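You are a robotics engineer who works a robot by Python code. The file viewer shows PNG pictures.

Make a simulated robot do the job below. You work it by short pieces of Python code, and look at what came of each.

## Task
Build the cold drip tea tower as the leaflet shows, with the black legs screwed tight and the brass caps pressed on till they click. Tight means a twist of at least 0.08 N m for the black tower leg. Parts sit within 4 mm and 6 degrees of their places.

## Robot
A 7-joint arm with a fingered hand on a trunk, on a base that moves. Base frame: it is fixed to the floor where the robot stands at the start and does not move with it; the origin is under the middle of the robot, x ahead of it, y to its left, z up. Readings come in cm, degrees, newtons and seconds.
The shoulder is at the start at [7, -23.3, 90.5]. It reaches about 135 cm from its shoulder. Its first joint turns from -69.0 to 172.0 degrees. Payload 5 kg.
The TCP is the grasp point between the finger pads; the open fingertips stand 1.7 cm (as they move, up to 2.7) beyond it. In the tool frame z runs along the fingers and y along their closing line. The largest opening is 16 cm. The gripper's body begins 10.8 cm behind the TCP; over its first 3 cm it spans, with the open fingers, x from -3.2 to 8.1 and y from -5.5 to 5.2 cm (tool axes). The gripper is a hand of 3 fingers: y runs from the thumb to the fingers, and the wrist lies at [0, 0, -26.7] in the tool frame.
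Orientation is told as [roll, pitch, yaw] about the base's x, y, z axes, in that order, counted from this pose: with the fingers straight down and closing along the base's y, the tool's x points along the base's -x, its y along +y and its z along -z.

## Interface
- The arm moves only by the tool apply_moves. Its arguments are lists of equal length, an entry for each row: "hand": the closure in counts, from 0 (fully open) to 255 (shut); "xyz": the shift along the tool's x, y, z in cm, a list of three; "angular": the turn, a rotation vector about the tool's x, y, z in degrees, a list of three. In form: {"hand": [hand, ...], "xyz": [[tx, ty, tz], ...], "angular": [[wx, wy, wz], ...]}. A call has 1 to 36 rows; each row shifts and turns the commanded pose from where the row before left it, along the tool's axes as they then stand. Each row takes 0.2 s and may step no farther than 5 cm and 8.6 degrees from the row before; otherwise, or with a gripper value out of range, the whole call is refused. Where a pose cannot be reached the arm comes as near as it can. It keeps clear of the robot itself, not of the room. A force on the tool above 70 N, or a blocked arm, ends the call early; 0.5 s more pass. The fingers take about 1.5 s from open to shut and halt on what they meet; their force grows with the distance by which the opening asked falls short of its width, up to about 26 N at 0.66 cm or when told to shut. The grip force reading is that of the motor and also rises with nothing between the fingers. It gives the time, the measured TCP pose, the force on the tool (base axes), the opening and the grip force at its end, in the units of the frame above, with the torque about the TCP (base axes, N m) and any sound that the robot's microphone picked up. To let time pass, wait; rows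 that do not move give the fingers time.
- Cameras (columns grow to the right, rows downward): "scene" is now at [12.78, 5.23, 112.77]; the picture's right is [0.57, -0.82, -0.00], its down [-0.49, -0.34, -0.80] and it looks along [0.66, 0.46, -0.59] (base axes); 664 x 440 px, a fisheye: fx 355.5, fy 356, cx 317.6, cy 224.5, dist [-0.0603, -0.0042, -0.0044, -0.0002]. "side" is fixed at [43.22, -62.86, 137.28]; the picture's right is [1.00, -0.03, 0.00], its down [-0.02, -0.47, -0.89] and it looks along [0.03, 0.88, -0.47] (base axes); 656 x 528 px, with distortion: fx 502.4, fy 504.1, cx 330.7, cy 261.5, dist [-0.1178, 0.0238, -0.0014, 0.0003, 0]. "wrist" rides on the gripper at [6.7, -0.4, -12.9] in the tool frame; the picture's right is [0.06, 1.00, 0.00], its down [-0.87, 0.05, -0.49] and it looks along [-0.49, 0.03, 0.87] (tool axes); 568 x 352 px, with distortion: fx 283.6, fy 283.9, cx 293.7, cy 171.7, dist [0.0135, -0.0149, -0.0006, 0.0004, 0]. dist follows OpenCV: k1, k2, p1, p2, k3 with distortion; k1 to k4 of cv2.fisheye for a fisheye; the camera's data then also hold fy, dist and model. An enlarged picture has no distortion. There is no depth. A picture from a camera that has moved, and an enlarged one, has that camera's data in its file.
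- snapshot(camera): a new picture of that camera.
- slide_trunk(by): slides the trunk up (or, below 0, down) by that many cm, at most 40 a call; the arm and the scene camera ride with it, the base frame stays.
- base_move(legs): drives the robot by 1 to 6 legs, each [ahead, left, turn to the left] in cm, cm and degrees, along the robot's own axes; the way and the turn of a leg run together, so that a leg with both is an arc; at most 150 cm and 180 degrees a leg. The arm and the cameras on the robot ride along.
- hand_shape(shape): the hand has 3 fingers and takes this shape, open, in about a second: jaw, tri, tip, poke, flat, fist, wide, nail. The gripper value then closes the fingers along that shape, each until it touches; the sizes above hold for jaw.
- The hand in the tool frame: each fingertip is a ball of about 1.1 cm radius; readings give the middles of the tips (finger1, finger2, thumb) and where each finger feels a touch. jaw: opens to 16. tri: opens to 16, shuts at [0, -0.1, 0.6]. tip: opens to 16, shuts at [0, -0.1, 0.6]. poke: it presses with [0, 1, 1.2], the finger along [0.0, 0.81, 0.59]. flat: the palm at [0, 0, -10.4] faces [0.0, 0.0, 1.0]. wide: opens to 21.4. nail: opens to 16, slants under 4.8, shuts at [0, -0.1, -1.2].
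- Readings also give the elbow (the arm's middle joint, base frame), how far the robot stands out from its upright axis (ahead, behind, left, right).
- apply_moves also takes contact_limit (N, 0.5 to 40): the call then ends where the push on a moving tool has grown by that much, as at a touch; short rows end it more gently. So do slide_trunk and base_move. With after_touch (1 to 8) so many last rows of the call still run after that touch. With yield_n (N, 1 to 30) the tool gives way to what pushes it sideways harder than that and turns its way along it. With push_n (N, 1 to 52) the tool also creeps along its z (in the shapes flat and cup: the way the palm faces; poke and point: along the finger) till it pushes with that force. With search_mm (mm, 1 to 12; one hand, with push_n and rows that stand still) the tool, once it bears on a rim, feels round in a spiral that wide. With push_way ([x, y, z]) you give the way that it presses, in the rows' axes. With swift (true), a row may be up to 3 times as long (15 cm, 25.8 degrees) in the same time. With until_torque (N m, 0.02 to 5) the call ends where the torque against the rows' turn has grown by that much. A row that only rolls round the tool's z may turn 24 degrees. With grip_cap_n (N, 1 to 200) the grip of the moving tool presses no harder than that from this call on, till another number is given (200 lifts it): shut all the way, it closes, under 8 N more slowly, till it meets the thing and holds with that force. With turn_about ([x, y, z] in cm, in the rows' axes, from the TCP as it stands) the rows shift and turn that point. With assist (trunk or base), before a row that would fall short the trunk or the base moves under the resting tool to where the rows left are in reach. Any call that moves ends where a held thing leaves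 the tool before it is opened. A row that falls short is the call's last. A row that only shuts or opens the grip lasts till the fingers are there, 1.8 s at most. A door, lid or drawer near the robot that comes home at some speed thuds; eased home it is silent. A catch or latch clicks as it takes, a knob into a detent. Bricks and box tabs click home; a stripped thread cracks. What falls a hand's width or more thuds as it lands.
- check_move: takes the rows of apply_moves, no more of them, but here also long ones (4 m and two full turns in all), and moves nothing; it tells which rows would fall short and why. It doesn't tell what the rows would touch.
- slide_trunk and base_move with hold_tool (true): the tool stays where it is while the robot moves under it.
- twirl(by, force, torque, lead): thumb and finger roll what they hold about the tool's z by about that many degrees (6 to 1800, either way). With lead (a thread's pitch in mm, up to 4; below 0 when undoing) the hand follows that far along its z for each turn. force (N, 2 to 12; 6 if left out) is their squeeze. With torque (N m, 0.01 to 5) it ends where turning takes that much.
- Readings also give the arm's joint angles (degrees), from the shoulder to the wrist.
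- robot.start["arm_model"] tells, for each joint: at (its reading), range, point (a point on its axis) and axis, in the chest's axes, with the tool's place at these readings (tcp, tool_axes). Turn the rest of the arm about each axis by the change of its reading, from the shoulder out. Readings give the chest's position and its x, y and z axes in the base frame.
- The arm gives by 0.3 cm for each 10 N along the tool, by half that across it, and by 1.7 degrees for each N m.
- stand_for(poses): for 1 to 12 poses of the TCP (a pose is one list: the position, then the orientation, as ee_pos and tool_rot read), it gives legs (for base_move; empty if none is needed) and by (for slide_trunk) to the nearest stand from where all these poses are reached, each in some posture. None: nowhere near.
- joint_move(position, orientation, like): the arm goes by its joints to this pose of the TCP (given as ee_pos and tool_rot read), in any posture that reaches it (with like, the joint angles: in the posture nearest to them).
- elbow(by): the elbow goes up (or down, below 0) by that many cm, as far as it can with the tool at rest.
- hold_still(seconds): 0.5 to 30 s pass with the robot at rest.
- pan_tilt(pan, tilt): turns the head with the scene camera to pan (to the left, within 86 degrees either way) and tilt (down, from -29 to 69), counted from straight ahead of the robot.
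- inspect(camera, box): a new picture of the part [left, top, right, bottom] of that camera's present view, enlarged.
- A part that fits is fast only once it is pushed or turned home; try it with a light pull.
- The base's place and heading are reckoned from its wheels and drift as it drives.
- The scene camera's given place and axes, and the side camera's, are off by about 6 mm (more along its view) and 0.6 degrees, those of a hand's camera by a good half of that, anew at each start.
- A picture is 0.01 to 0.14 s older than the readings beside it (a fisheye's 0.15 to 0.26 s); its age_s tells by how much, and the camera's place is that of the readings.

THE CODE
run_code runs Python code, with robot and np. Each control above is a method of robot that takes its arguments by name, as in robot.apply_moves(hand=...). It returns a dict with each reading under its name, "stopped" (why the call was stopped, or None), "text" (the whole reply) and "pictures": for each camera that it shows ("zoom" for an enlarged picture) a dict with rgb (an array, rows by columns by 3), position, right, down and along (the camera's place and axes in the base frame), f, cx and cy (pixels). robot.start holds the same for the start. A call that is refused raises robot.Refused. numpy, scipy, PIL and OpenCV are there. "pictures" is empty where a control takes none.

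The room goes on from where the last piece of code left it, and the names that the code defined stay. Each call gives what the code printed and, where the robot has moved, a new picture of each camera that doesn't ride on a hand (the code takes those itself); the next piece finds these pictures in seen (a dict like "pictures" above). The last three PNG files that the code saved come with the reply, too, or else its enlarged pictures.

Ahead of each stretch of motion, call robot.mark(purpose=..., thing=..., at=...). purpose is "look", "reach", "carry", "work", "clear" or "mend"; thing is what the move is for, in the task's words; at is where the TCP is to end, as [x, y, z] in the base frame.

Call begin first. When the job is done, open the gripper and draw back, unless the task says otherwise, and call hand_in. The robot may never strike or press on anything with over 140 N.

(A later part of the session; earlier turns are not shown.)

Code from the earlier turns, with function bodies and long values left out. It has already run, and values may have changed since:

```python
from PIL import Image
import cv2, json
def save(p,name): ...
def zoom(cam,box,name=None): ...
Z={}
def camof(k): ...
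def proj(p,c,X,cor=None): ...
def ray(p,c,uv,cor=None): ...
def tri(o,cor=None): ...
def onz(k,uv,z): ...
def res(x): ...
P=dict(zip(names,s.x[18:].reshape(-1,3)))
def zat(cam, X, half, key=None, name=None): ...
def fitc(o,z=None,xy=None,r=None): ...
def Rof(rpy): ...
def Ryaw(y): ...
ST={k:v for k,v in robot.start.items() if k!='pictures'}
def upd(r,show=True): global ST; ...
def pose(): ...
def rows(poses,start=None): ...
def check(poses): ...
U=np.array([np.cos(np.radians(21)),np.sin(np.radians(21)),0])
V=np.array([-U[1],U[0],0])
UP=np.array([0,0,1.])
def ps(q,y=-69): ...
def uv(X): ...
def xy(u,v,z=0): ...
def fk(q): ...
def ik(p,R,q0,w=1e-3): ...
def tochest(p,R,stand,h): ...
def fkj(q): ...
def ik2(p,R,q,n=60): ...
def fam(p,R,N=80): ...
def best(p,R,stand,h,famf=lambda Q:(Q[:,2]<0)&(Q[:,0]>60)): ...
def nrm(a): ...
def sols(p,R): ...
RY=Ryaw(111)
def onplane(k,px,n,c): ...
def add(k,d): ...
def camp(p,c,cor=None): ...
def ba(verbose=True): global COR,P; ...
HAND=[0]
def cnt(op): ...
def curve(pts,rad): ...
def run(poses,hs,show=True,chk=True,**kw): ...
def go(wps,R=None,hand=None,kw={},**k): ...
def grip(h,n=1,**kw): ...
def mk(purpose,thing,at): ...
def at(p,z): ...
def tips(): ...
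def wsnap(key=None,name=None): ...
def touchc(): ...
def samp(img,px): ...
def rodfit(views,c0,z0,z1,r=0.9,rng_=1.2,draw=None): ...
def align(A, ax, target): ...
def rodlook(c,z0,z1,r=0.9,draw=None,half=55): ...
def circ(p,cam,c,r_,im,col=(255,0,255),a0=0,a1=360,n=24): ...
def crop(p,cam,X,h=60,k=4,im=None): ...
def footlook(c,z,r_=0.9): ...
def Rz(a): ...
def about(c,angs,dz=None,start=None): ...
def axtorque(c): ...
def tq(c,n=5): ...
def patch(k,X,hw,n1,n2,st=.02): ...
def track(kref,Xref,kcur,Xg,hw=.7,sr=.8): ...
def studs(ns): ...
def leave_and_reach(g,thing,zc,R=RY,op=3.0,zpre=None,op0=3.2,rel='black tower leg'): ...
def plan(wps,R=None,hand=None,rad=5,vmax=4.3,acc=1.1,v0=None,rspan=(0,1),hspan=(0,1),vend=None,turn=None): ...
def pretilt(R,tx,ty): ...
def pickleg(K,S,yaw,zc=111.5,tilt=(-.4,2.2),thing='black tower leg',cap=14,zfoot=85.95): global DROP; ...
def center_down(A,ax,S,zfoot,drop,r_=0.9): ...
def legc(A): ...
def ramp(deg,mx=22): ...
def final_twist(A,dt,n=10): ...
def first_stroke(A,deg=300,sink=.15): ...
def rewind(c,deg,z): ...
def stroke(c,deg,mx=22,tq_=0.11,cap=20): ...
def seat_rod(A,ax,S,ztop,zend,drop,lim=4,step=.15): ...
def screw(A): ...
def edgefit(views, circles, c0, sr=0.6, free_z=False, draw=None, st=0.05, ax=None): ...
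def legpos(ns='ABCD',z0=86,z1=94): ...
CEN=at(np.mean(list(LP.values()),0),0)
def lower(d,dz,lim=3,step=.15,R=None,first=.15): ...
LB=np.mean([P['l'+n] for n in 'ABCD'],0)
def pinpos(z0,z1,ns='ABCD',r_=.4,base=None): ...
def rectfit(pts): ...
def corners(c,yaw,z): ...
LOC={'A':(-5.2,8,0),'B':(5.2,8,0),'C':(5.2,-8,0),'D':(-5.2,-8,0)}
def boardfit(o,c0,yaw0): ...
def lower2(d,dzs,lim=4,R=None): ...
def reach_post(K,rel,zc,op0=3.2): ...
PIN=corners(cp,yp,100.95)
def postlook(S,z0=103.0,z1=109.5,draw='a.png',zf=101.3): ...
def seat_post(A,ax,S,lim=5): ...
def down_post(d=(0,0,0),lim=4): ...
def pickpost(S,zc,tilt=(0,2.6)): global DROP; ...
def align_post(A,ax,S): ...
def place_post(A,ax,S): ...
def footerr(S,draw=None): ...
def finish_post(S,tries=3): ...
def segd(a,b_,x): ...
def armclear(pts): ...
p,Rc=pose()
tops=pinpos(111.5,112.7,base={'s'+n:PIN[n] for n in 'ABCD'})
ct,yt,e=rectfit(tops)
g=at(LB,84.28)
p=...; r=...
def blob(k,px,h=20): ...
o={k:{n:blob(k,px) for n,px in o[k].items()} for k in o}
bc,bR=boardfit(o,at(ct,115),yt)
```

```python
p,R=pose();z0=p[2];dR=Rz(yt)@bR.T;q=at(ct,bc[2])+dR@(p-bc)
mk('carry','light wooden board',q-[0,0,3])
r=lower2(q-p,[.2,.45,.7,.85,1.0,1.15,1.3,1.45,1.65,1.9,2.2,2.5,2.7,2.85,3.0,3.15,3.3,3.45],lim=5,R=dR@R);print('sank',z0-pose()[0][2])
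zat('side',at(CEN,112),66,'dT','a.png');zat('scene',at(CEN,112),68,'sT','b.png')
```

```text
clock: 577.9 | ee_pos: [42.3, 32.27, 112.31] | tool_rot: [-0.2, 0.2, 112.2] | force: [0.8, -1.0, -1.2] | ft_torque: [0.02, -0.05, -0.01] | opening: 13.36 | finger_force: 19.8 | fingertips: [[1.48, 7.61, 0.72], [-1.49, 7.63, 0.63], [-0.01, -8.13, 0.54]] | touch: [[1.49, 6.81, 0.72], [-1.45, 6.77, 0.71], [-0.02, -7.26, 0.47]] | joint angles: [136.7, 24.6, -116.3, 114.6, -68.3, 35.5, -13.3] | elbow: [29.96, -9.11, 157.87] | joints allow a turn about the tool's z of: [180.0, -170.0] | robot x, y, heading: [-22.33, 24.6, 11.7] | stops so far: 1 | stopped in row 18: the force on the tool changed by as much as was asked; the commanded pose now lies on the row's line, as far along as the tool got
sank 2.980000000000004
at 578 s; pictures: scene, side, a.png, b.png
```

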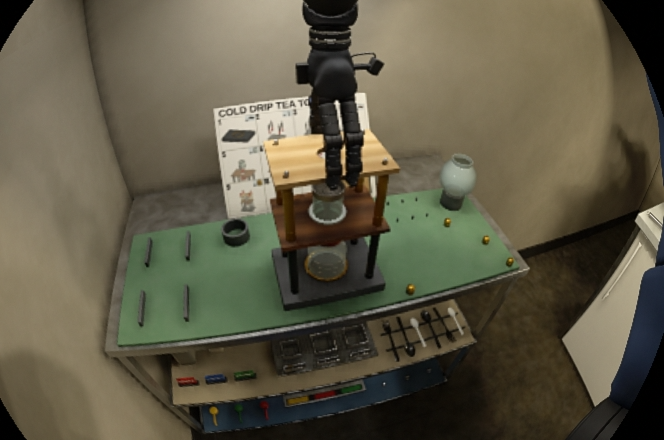

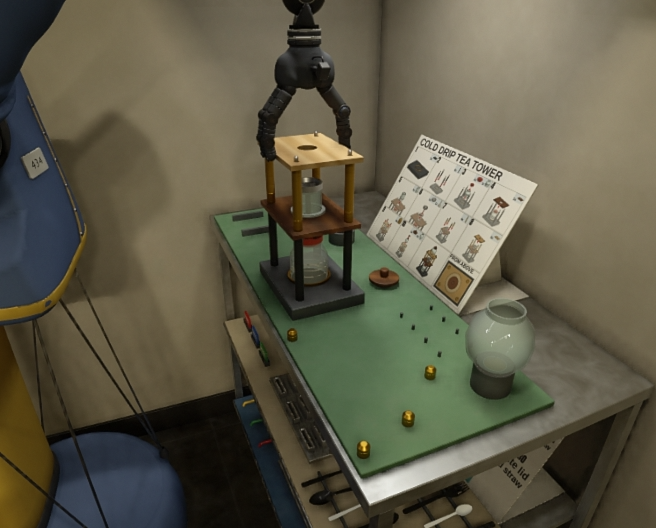

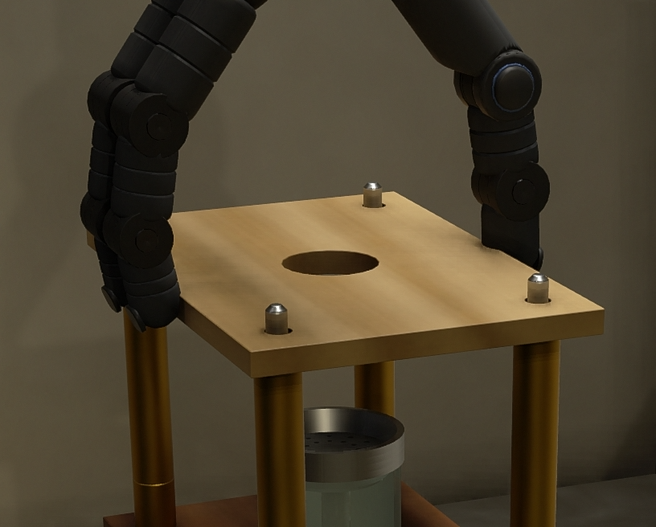

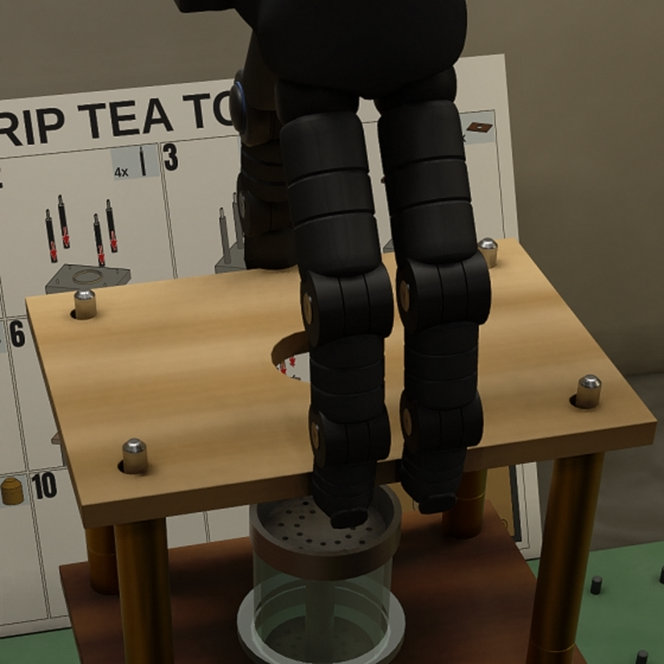

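```python
zat('side',P['cap2']-[0,0,1],55,'dT');Image.fromarray(crop(Z['dT'],'side',P['cap2']-[0,0,1],70,5)).save('a.png')
u0,v0=proj(Z['dT'],'side',P['cap2']-[0,0,1]);o,_=camp(Z['dT'],'side');d=nrm(at(o-P['cap2'],0))
for z in(81.5,82,82.5,82.8,83,83.4): print(z,((proj(Z['dT'],'side',at(P['cap2'],z)+d*1.0)-[u0,v0]+70)*5).round(0))
n=np.cross(d,UP);print([((proj(Z['dT'],'side',at(P['cap2'],82.3)+n*s)-[u0,v0]+70)*5).round(0) for s in(-1,1)])
print({n:P[n] for n in('cap0','cap1','cap2','cap3')})
```

```text
81.5 [322. 614.]
82 [330. 543.]
82.5 [337. 471.]
82.8 [342. 428.]
83 [345. 399.]
83.4 [351. 342.]
[array([543., 390.]), array([156., 328.])]
{'cap0': array([39.41, 13.33, 83.38]), 'cap1': array([62.94,  2.03, 83.41]), 'cap2': array([57.46, -8.37, 83.36]), 'cap3': array([ 50.26, -13.99,  83.35])}
at 578 s; pictures: a.png
```

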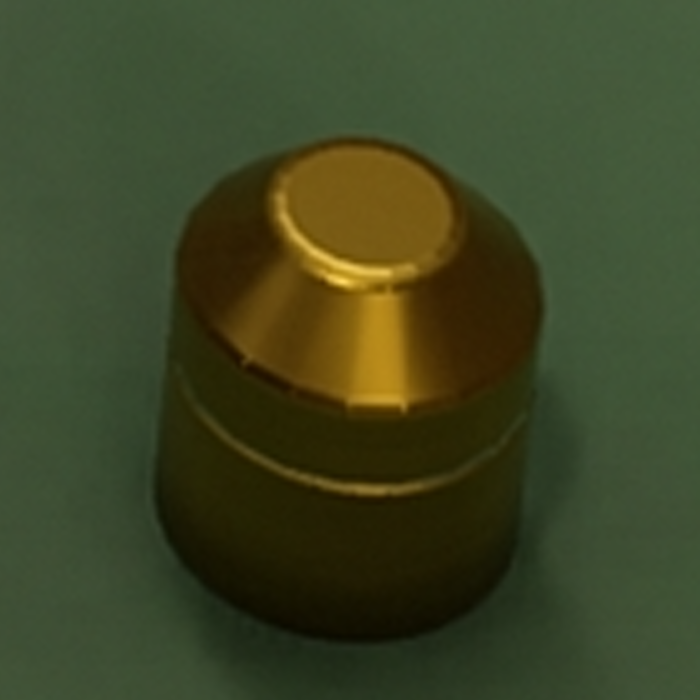

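```python
def cap_pose(c,yaw):
    Q=pretilt(Ryaw(yaw),0,3.0);return at(c,82.8)-Q@np.array([0,.35,.55]),Q
g,Q=cap_pose(P['cap0'],128);print(g)
p,Rc=pose();mk('clear','light wooden board',at(p,118))
run([(p,Rc)]*2,[cnt(15.6)]*2,show=False)
mk('reach','brass cap',g)
g2=g+1.5*(-V-U*.7)
r=go([at(p,118.5),at(g2,118.5),at(g2,96),at(g,87)],Q,cnt(3.0),rad=[3,4,4],rspan=(.1,.5),hspan=(.12,.42),vmax=3.6)
zat('wrist',P['cap0'],80,'wR');c2=edgefit(['wR'],[(83.4,.48),(82.97,.95)],at(P['cap0'],0),sr=.4,draw='a.png');print(c2-P['cap0'])
zat('scene',at(CEN,112),68,'sT','b.png');zat('side',at(CEN,112),66,'dT','c.png')
```

```text
[39.71 13.56 83.33]
clock: 583.4 | ee_pos: [39.59, 13.56, 87.07] | tool_rot: [2.7, 0.0, 127.8] | force: [0.1, 0.1, 0.5] | ft_torque: [0.0, -0.01, 0.0] | opening: 2.98 | finger_force: 0.0 | fingertips: [[1.53, 2.49, 0.64], [-1.5, 2.52, 0.59], [-0.04, -2.7, 0.5]] | joint angles: [121.2, 42.0, -127.8, 128.9, -65.6, 10.2, -34.9] | elbow: [34.2, -23.16, 141.74] | joints allow a turn about the tool's z of: [210.0, -130.0] | robot x, y, heading: [-22.34, 24.6, 11.7] | stops so far: 1
[ -0.14   0.08 -83.38]
at 583 s; pictures: scene, side, a.png, b.png, c.png
```

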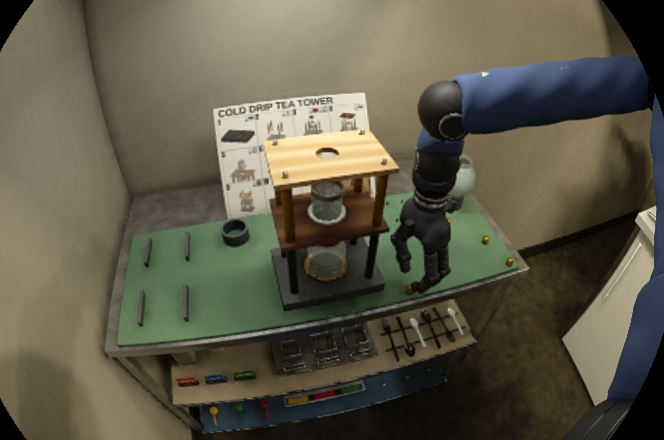

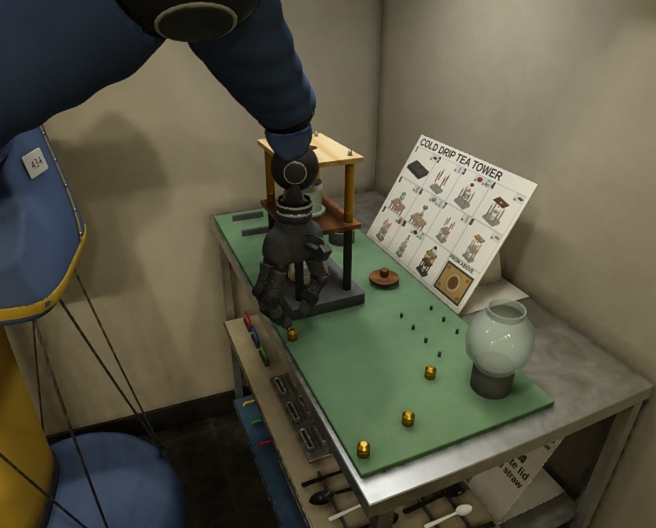

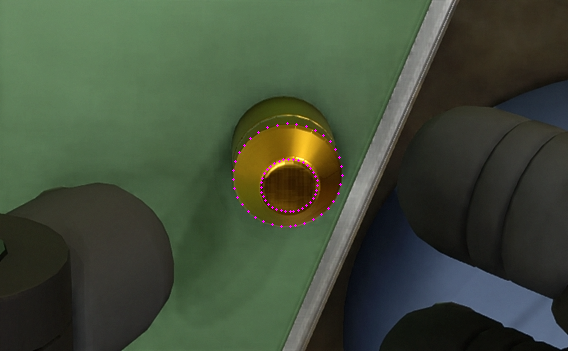

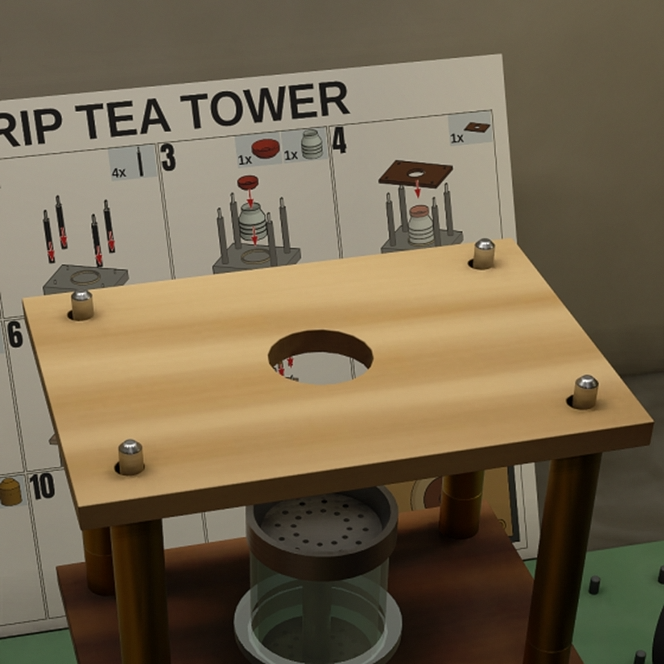

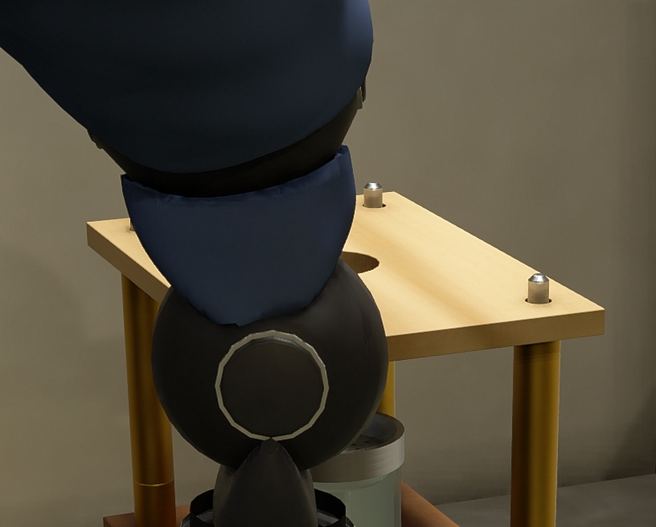

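```python
import inspect as _i
print(c2,pose(),HAND)
print(cap_pose(c2,128))
wsnap('wR','w.png')
```

```text
[39.27 13.4   0.  ] (array([39.59, 13.56, 87.07]), array([[ 0.61, -0.79, -0.04],
       [-0.79, -0.61, -0.03],
       [ 0.  ,  0.05, -1.  ]])) [207]
(array([39.57, 13.64, 83.33]), array([[ 0.62, -0.79, -0.04],
       [-0.79, -0.61, -0.03],
       [ 0.  ,  0.05, -1.  ]]))
at 583 s; pictures: w.png
```

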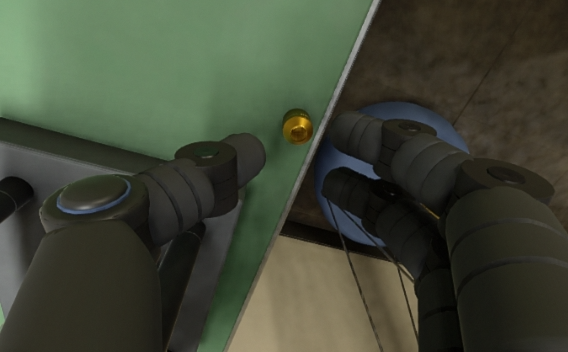

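```python
a=robot.snapshot(camera='scene')['pictures']['scene'];save(a,'s.png')
b=robot.snapshot(camera='side')['pictures']['side'];save(b,'d.png')
print({k:v for k,v in ST.items() if k!='text'})
```

```text
{'stopped': None, 'clock': 583.4, 'ee_pos': [39.59, 13.56, 87.07], 'tool_rot': [2.7, 0.0, 127.8], 'force': [0.1, 0.1, 0.5], 'ft_torque': [0.0, -0.01, 0.0], 'opening': 2.98, 'finger_force': 0.0, 'shape': 'tip', 'fingertips': [[1.53, 2.49, 0.64], [-1.5, 2.52, 0.59], [-0.04, -2.7, 0.5]], 'joint angles': [121.2, 42.0, -127.8, 128.9, -65.6, 10.2, -34.9], 'elbow': [34.2, -23.16, 141.74], "joints allow a turn about the tool's z of": [210.0, -130.0], 'trunk travel left (down, up)': [-59.7, 34.3], 'robot x, y, heading': [-22.34, 24.6, 11.7], 'stands out': [66.3, 28.0, 28.0, 68.9], 'chest position': [-21.73, 24.34, 120.69], 'chest axes': [[0.9787, 0.2053, -0.004], [-0.2052, 0.9787, 0.0041], [0.0048, -0.0032, 1.0]], 'head pan, tilt': [-4.0, 41.9], 'stops so far': 1}
at 583 s; pictures: s.png, d.png
```

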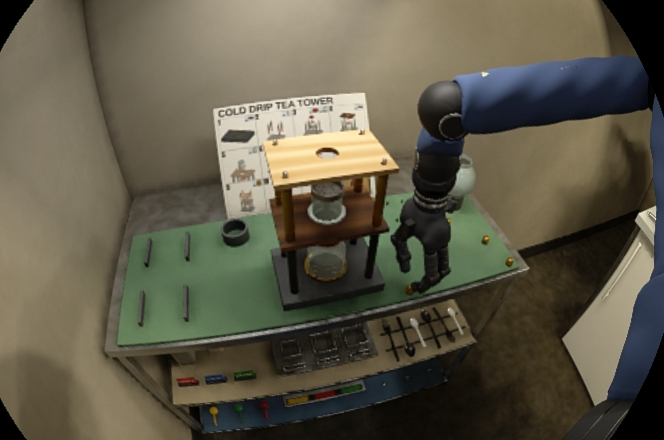

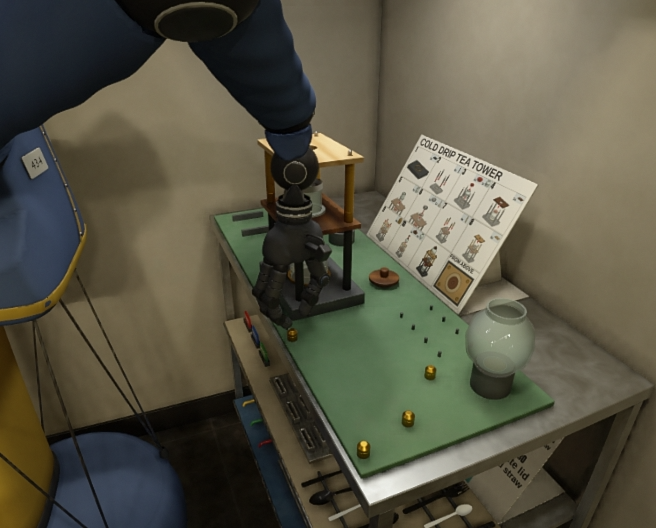

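```python
g,Q=cap_pose(c2,128);g=g+[0,0,.04]
mk('reach','brass cap',g)
r=go([g],Q,vmax=1.2,kw=dict(contact_limit=5))
if not r['stopped']:
    r=grip(255,2,grip_cap_n=18)
    print(touchc() if len(ST.get('touch',[]))==3 else ST.get('touch'));print(tips())
wsnap('wR','w.png')
```

```text
clock: 585.4 | ee_pos: [39.73, 13.59, 83.37] | tool_rot: [2.9, 0.0, 127.7] | force: [0.5, -0.9, 0.9] | ft_torque: [0.0, 0.0, 0.0] | opening: 2.98 | finger_force: 0.1 | fingertips: [[1.53, 2.49, 0.64], [-1.5, 2.52, 0.59], [-0.04, -2.7, 0.5]] | joint angles: [115.6, 42.6, -125.8, 128.0, -66.6, 6.2, -35.5] | elbow: [35.79, -23.32, 137.4] | joints allow a turn about the tool's z of: [210.0, -130.0] | robot x, y, heading: [-22.33, 24.6, 11.7] | stops so far: 1
clock: 587.0 | ee_pos: [39.64, 13.64, 83.26] | tool_rot: [2.9, -0.1, 127.7] | force: [0.1, -0.8, 0.0] | mean force: [-0.2, -0.08, 0.08] | ft_torque: [0.0, -0.01, 0.0] | opening: 0.71 | finger_force: 12.7 | fingertips: [[1.42, 1.35, 0.57], [-1.5, 1.34, 0.64], [-0.03, -1.34, 0.38]] | touch: [[0.71, 1.01, 0.51], [-0.78, 0.93, 0.62], [0.15, -0.45, 0.52]] | joint angles: [115.5, 42.6, -125.8, 128.0, -66.6, 6.2, -35.5] | elbow: [36.12, -23.65, 137.62] | joints allow a turn about the tool's z of: [210.0, -130.0] | robot x, y, heading: [-22.33, 24.6, 11.7] | stops so far: 1
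(array([-0.01,  0.45]), np.float64(0.9112166103353931))
[[39.42 11.68 82.76]
 [37.64 13.99 82.69]
 [40.66 14.47 82.81]]
at 587 s; pictures: scene, side, w.png
```

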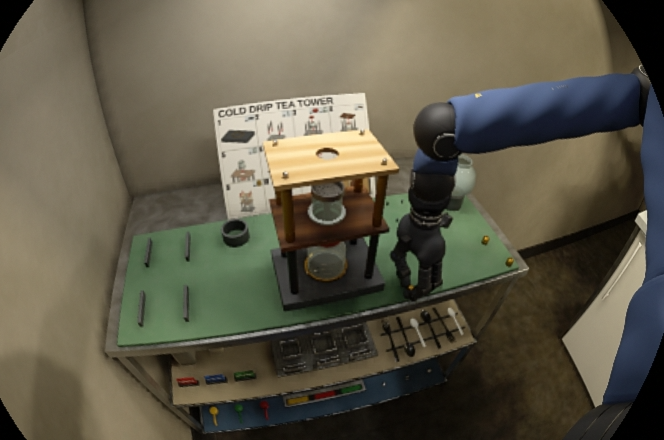

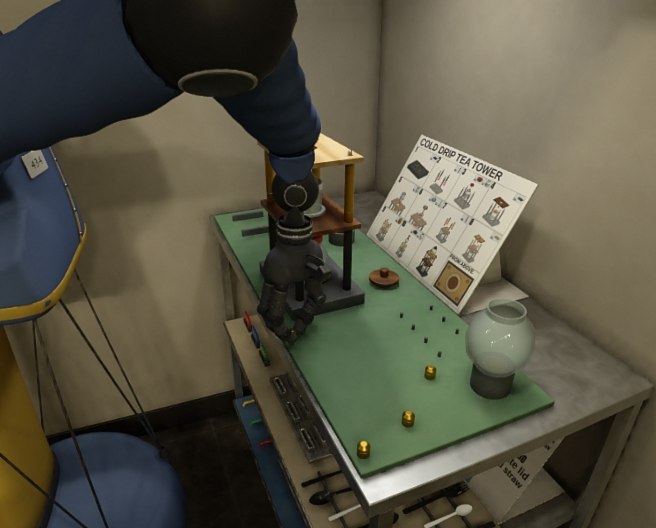

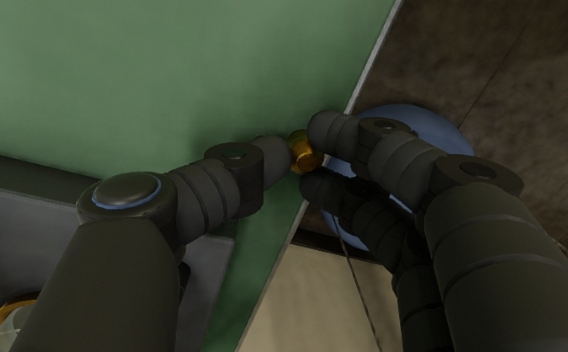

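```python
p,R=pose();cc,_=touchc()
capT=R.T@(at((p+R@np.r_[cc,.55])[:2],81.5)-p);print(capT)   # cap's bottom centre in tool frame
print(tops)
Qp=pretilt(Ryaw(111),0,3.0)
tp={n:np.array(tops[n] if isinstance(tops,dict) else tops[i])[:2] for i,n in enumerate('ABCD')}
hov=at(tp['D'],115.4)-Qp@capT
off=at(1.5*(-np.array(V)[:2]-.7*np.array(U)[:2]),0)
mk('carry','brass cap',at(tp['D'],112.22)-Qp@capT)
r=go([p+[0,0,2.5],p+off+[0,0,9],at(p+off,119.5),at(hov,119.5),hov],Qp,rad=4,rspan=(.62,.97))
wsnap('wR','w.png')
```

```text
[-0.    0.39  1.78]
{'A': array([ 34.57,  37.68, 112.1 ]), 'B': array([ 44.22,  41.58, 112.1 ]), 'C': array([ 50.34,  26.78, 112.1 ]), 'D': array([ 40.65,  22.82, 112.1 ])}
clock: 590.7 | ee_pos: [41.27, 23.16, 117.3] | tool_rot: [2.9, 0.2, 111.2] | force: [-0.4, -0.3, -0.4] | ft_torque: [0.02, -0.02, -0.03] | opening: 0.64 | finger_force: 12.7 | fingertips: [[1.42, 1.35, 0.57], [-1.51, 1.2, 0.47], [-0.03, -1.35, 0.53]] | touch: [[0.94, 1.01, 0.65], [-0.79, 0.93, 0.59], [0.1, -0.62, 0.48]] | joint angles: [144.7, 30.9, -121.7, 116.6, -71.2, 43.1, -20.4] | elbow: [24.57, -15.95, 160.27] | joints allow a turn about the tool's z of: [190.0, -150.0] | robot x, y, heading: [-22.34, 24.6, 11.8] | stops so far: 1
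at 591 s; pictures: scene, side, w.png
```

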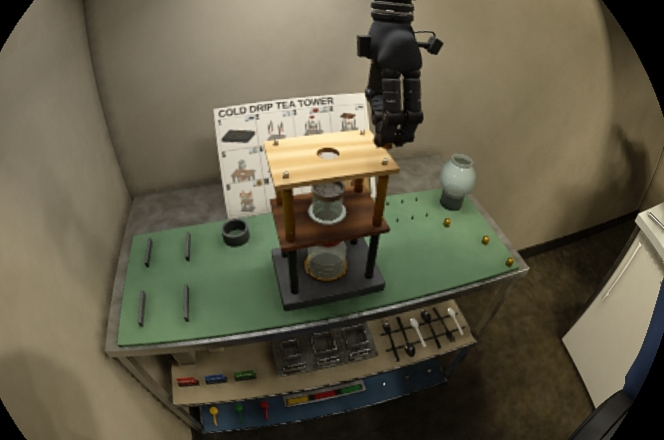

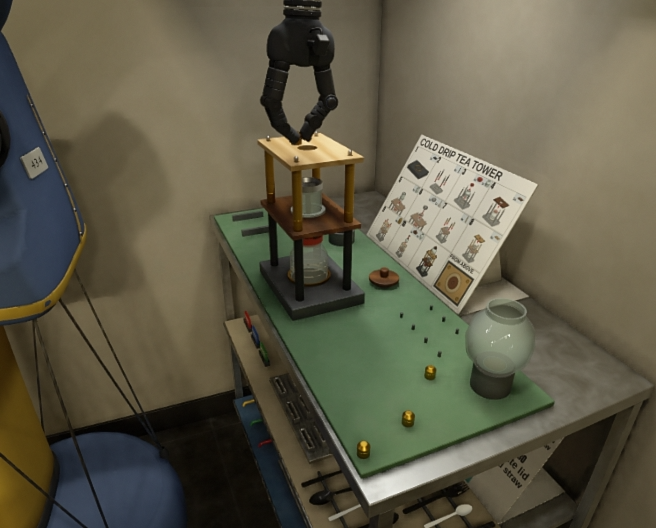

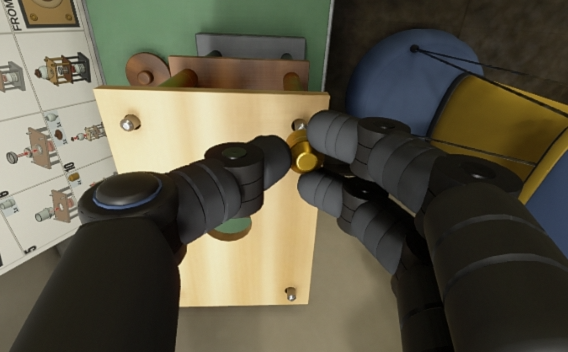

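```python
p,R=pose();cb=p+R@capT;print(cb)
pins=pinpos(112.35,112.9,base={'s'+n:at(tp[n],112.6) for n in 'ABCD'})
zat('wrist',cb-[0,0,.6],48,'wR','w.png')
zat('side',cb-[0,0,.6],55,'dR','d.png')
zat('scene',cb-[0,0,.6],55,'sR','s.png')
```

```text
[ 40.83  22.99 115.54]
A [ 34.56  37.67 112.62] [-0.02 -0.01]
B [ 44.22  41.59 112.62] [0.01 0.  ]
C [ 50.34  26.76 112.62] [-0.   -0.02]
D [ 40.64  22.82 112.62] [-0.01 -0.  ]
at 591 s; pictures: w.png, d.png, s.png
```

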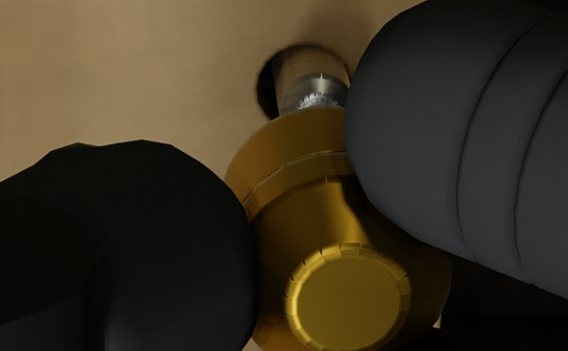

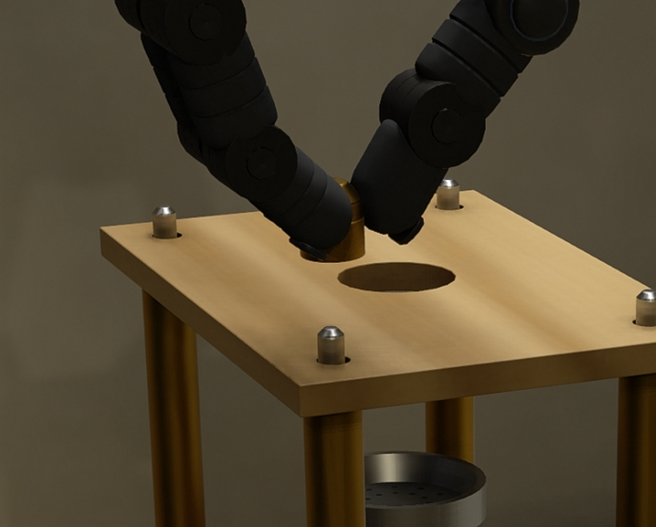

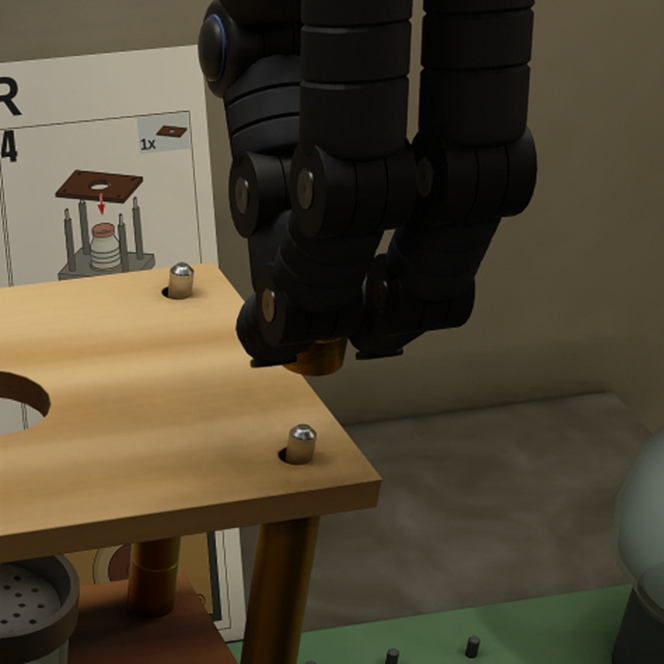

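```python
zat('wrist',cb+[0,0,.6],48,'wR')
e1=edgefit(['dR','sR','wR'],[(cb[2],.95,-50,50)],cb,sr=.4,free_z=True,draw='a.png');print('bottom',e1,cb[2]+e1[2])
e2=edgefit(['wR'],[(cb[2]+1.93,.48)],cb,sr=.4,draw='b.png');print('top',e2)
e3=edgefit(['wR'],[(cb[2],.95,-70,25)],cb,sr=.4);print('bottom wrist',e3)
print(tips())
```

```text
bottom [40.6  22.88  0.  ] 115.5427760373342
top [40.46 22.85  0.  ]
bottom wrist [40.62 22.89  0.  ]
[[ 40.5   21.34 116.8 ]
 [ 39.58  24.12 116.89]
 [ 42.49  23.66 116.7 ]]
at 591 s; pictures: a.png, b.png
```

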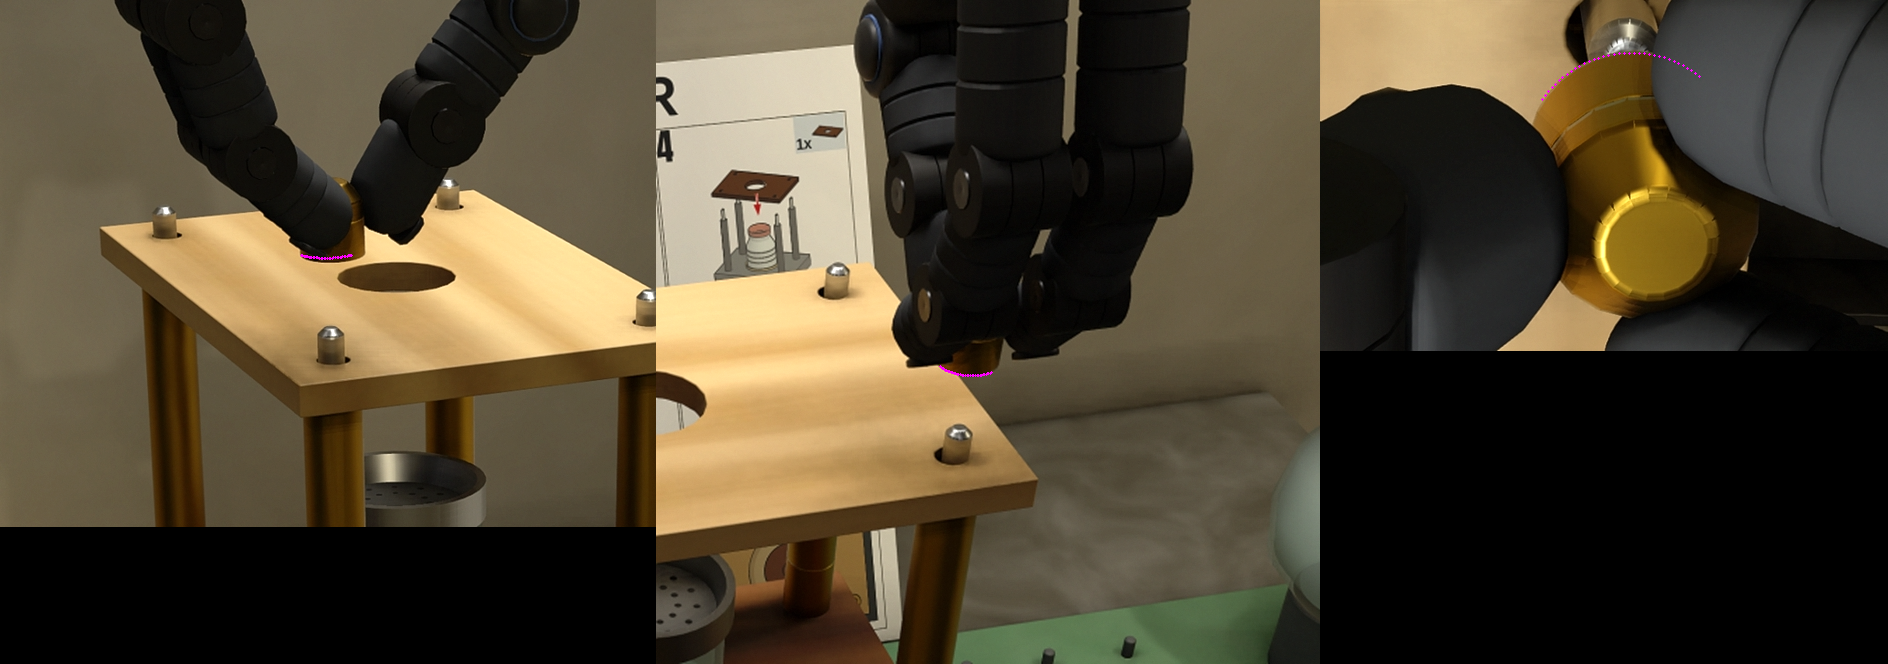

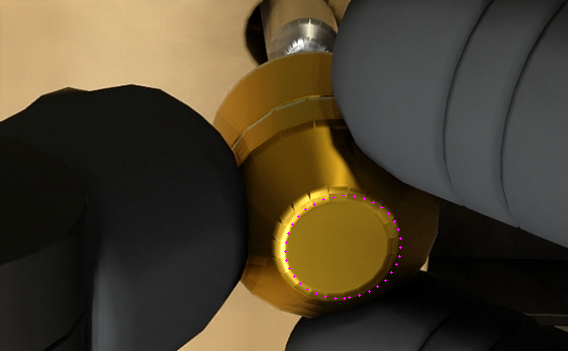

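```python
print('cap top',onz('wR',(337,247),cb[2]+1.95),onz('wR',(337,247),cb[2]+2.1))
print('pin top',onz('wR',(309,49),113.2))
print(onz('dR',(331,327),113.2),tri({'dR':(331,328),'sR':(302,427)}))
A_,ax_=rodfit(['dR','sR'],at(e1,0),cb[2]+.02,cb[2]+.25,r=.95,rng_=.3);print(A_,ax_)
Image.fromarray(np.concatenate([crop(Z['dR'],'side',cb+[0,0,.3],75,6,np.clip(Z['dR']['rgb']*2.5,0,255).astype(np.uint8)),crop(Z['sR'],'scene',cb+[0,0,.3],75,6,np.clip(Z['sR']['rgb']*2.5,0,255).astype(np.uint8))],1)).save('a.png')
```

```text
cap top [ 40.51  22.86 117.49] [ 40.56  22.79 117.64]
pin top [ 40.47  22.72 113.2 ]
[ 40.66  23.03 113.2 ] [ 40.68  22.84 113.24]
[ 40.75  22.93 115.56] [ 0.07 -0.14  0.99]
at 591 s; pictures: a.png
```

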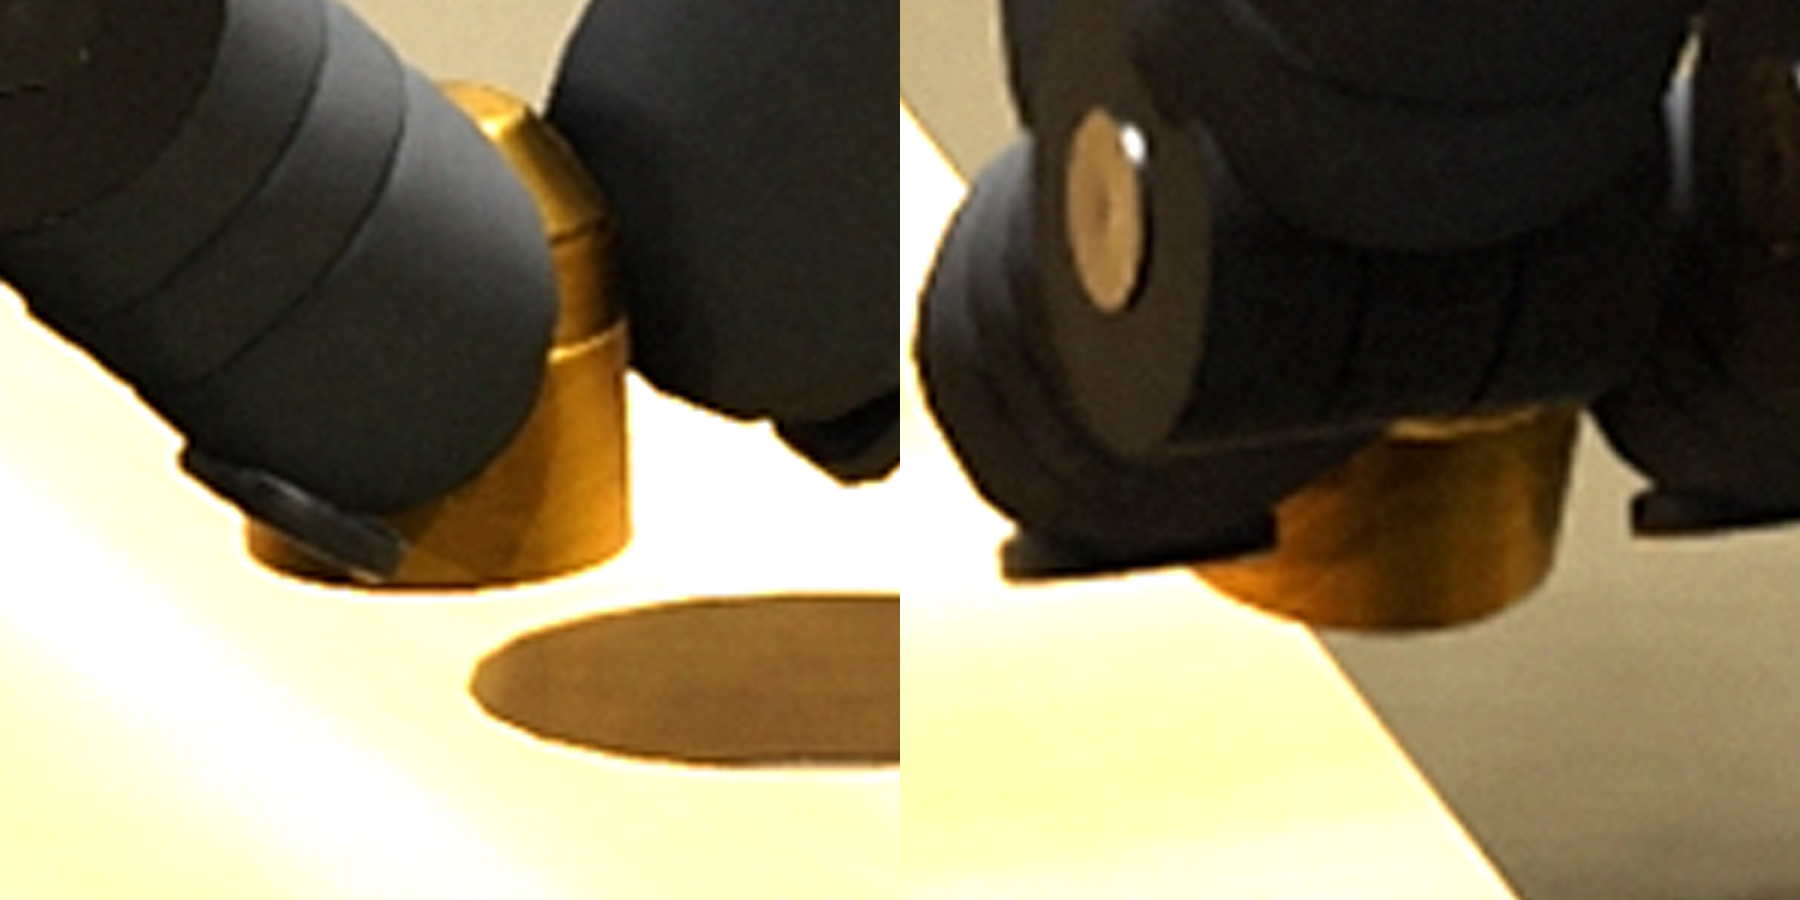

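```python
p,R=pose()
r=lower2([-.12,-.12],[.5,1.1,1.6,1.95,2.2,2.4,2.6,2.8,3.0,3.15,3.3],lim=5)
p,R=pose();cb=p+R@capT;print(cb)
zat('side',cb,55,'dR','d.png');zat('scene',cb,55,'sR','s.png')
```

```text
clock: 593.4 | ee_pos: [41.08, 23.1, 114.09] | tool_rot: [2.9, 0.2, 111.2] | force: [-0.3, 0.2, 2.7] | ft_torque: [0.0, -0.02, -0.01] | opening: 0.66 | finger_force: 18.5 | fingertips: [[1.42, 1.35, 0.57], [-1.51, 1.2, 0.47], [0.02, -1.38, 0.42]] | touch: [[0.87, 1.11, 0.63], [-0.82, 0.96, 0.52], [0.08, -0.43, 0.56]] | joint angles: [142.7, 31.4, -122.2, 118.5, -69.2, 40.2, -18.3] | elbow: [25.89, -16.31, 159.1] | joints allow a turn about the tool's z of: [190.0, -160.0] | robot x, y, heading: [-22.33, 24.6, 11.7] | heard: snap | stops so far: 1
[ 40.64  22.93 112.33]
at 593 s; pictures: scene, side, d.png, s.png
```

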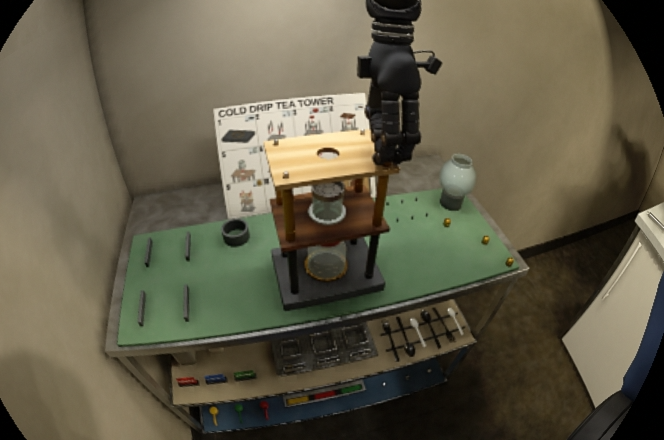

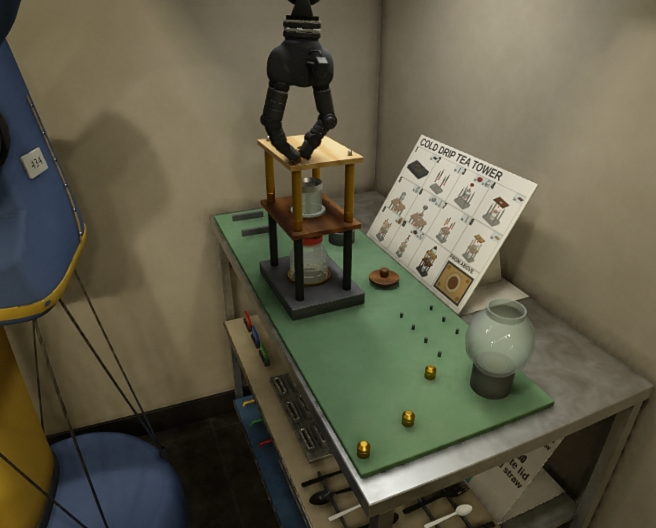

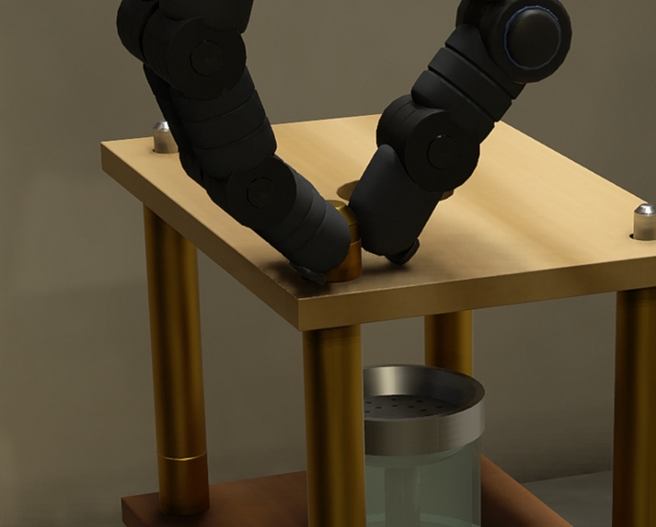

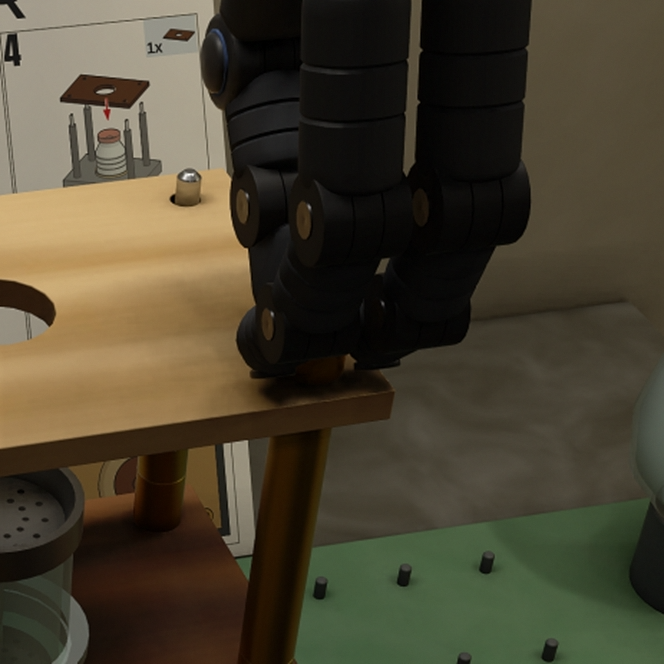

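```python
p,R=pose();mk('work','brass cap',p)
r=grip(255,3,push_n=9)
p1,R=pose()
r=run([(p1+[0,0,z],R) for z in(.15,.3,.4,.4,.4)],[255]*5,contact_limit=14)
zat('side',cb,55,'dR','d.png')
```

```text
clock: 594.2 | ee_pos: [41.12, 23.12, 114.04] | tool_rot: [3.0, 0.0, 111.1] | force: [0.4, -0.1, 6.9] | mean force: [0.12, 0.13, 6.44] | ft_torque: [-0.06, 0.07, 0.02] | opening: 0.72 | finger_force: 17.8 | fingertips: [[1.42, 1.35, 0.57], [-1.51, 1.2, 0.47], [-0.01, -1.31, 0.42]] | touch: [[0.89, 1.05, 0.52], [-0.78, 0.89, 0.56], [0.05, -0.52, 0.53]] | joint angles: [142.6, 31.3, -122.2, 118.5, -69.2, 40.2, -18.4] | elbow: [25.72, -16.08, 158.64] | joints allow a turn about the tool's z of: [190.0, -160.0] | robot x, y, heading: [-22.33, 24.6, 11.7] | stops so far: 1
clock: 595.4 | ee_pos: [41.12, 23.07, 114.11] | tool_rot: [3.0, 0.0, 111.1] | force: [-0.3, -0.2, 2.3] | mean force: [-0.21, 0.16, 1.08] | ft_torque: [-0.04, -0.01, 0.02] | opening: 0.67 | finger_force: 12.3 | fingertips: [[1.42, 1.35, 0.57], [-1.51, 1.2, 0.47], [0.03, -1.49, 0.31]] | touch: [[0.99, 0.97, 0.62], [-0.76, 0.92, 0.53], [0.08, -0.57, 0.53]] | joint angles: [142.6, 31.4, -122.1, 118.5, -69.4, 40.2, -18.4] | elbow: [25.73, -16.07, 159.1] | joints allow a turn about the tool's z of: [190.0, -160.0] | robot x, y, heading: [-22.33, 24.6, 11.7] | stops so far: 1
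at 595 s; pictures: scene, side, d.png
```

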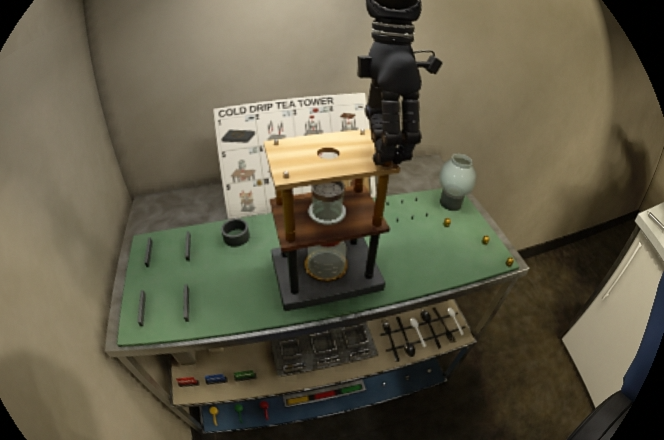

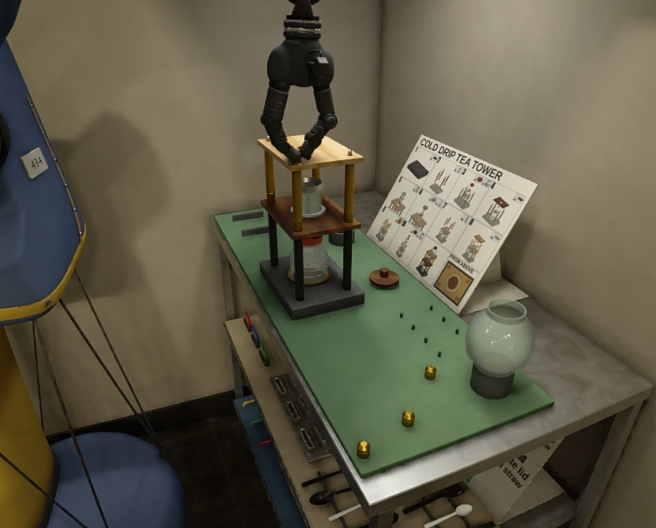

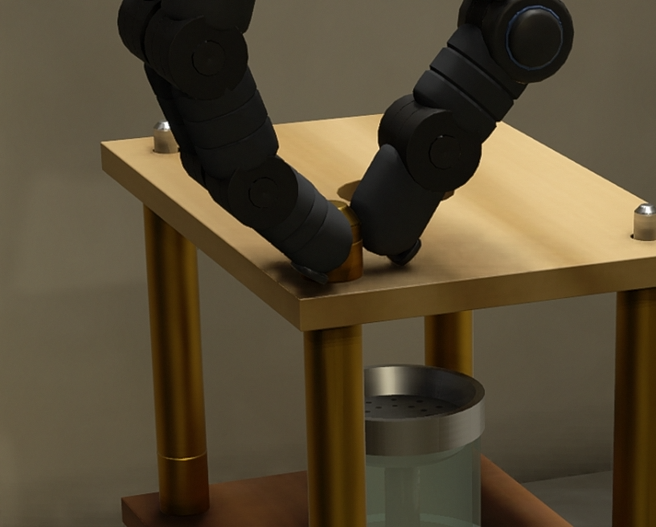

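```python
p1,R=pose()
r=run([(p1+[0,0,z],R) for z in(.12,.25,.25,.25,.25)],[255]*5,contact_limit=8)
zat('side',cb-[0,0,3],70,'dR','d.png')
```

```text
clock: 596.6 | ee_pos: [41.06, 22.9, 114.36] | tool_rot: [3.0, 0.0, 111.1] | force: [-1.2, -1.4, -1.9] | mean force: [0.1, 0.51, -1.86] | ft_torque: [0.01, 0.02, 0.03] | opening: 0.58 | finger_force: 17.8 | fingertips: [[1.42, 1.35, 0.57], [-1.51, 1.09, 0.62], [0.03, -1.49, 0.31]] | touch: [[0.98, 1.02, 0.59], [-0.89, 0.89, 0.64], [0.12, -0.51, 0.56]] | joint angles: [142.8, 31.5, -122.1, 118.5, -69.5, 40.4, -18.5] | elbow: [25.7, -16.49, 158.98] | joints allow a turn about the tool's z of: [190.0, -160.0] | robot x, y, heading: [-22.33, 24.6, 11.7] | stops so far: 1
at 597 s; pictures: scene, side, d.png
```

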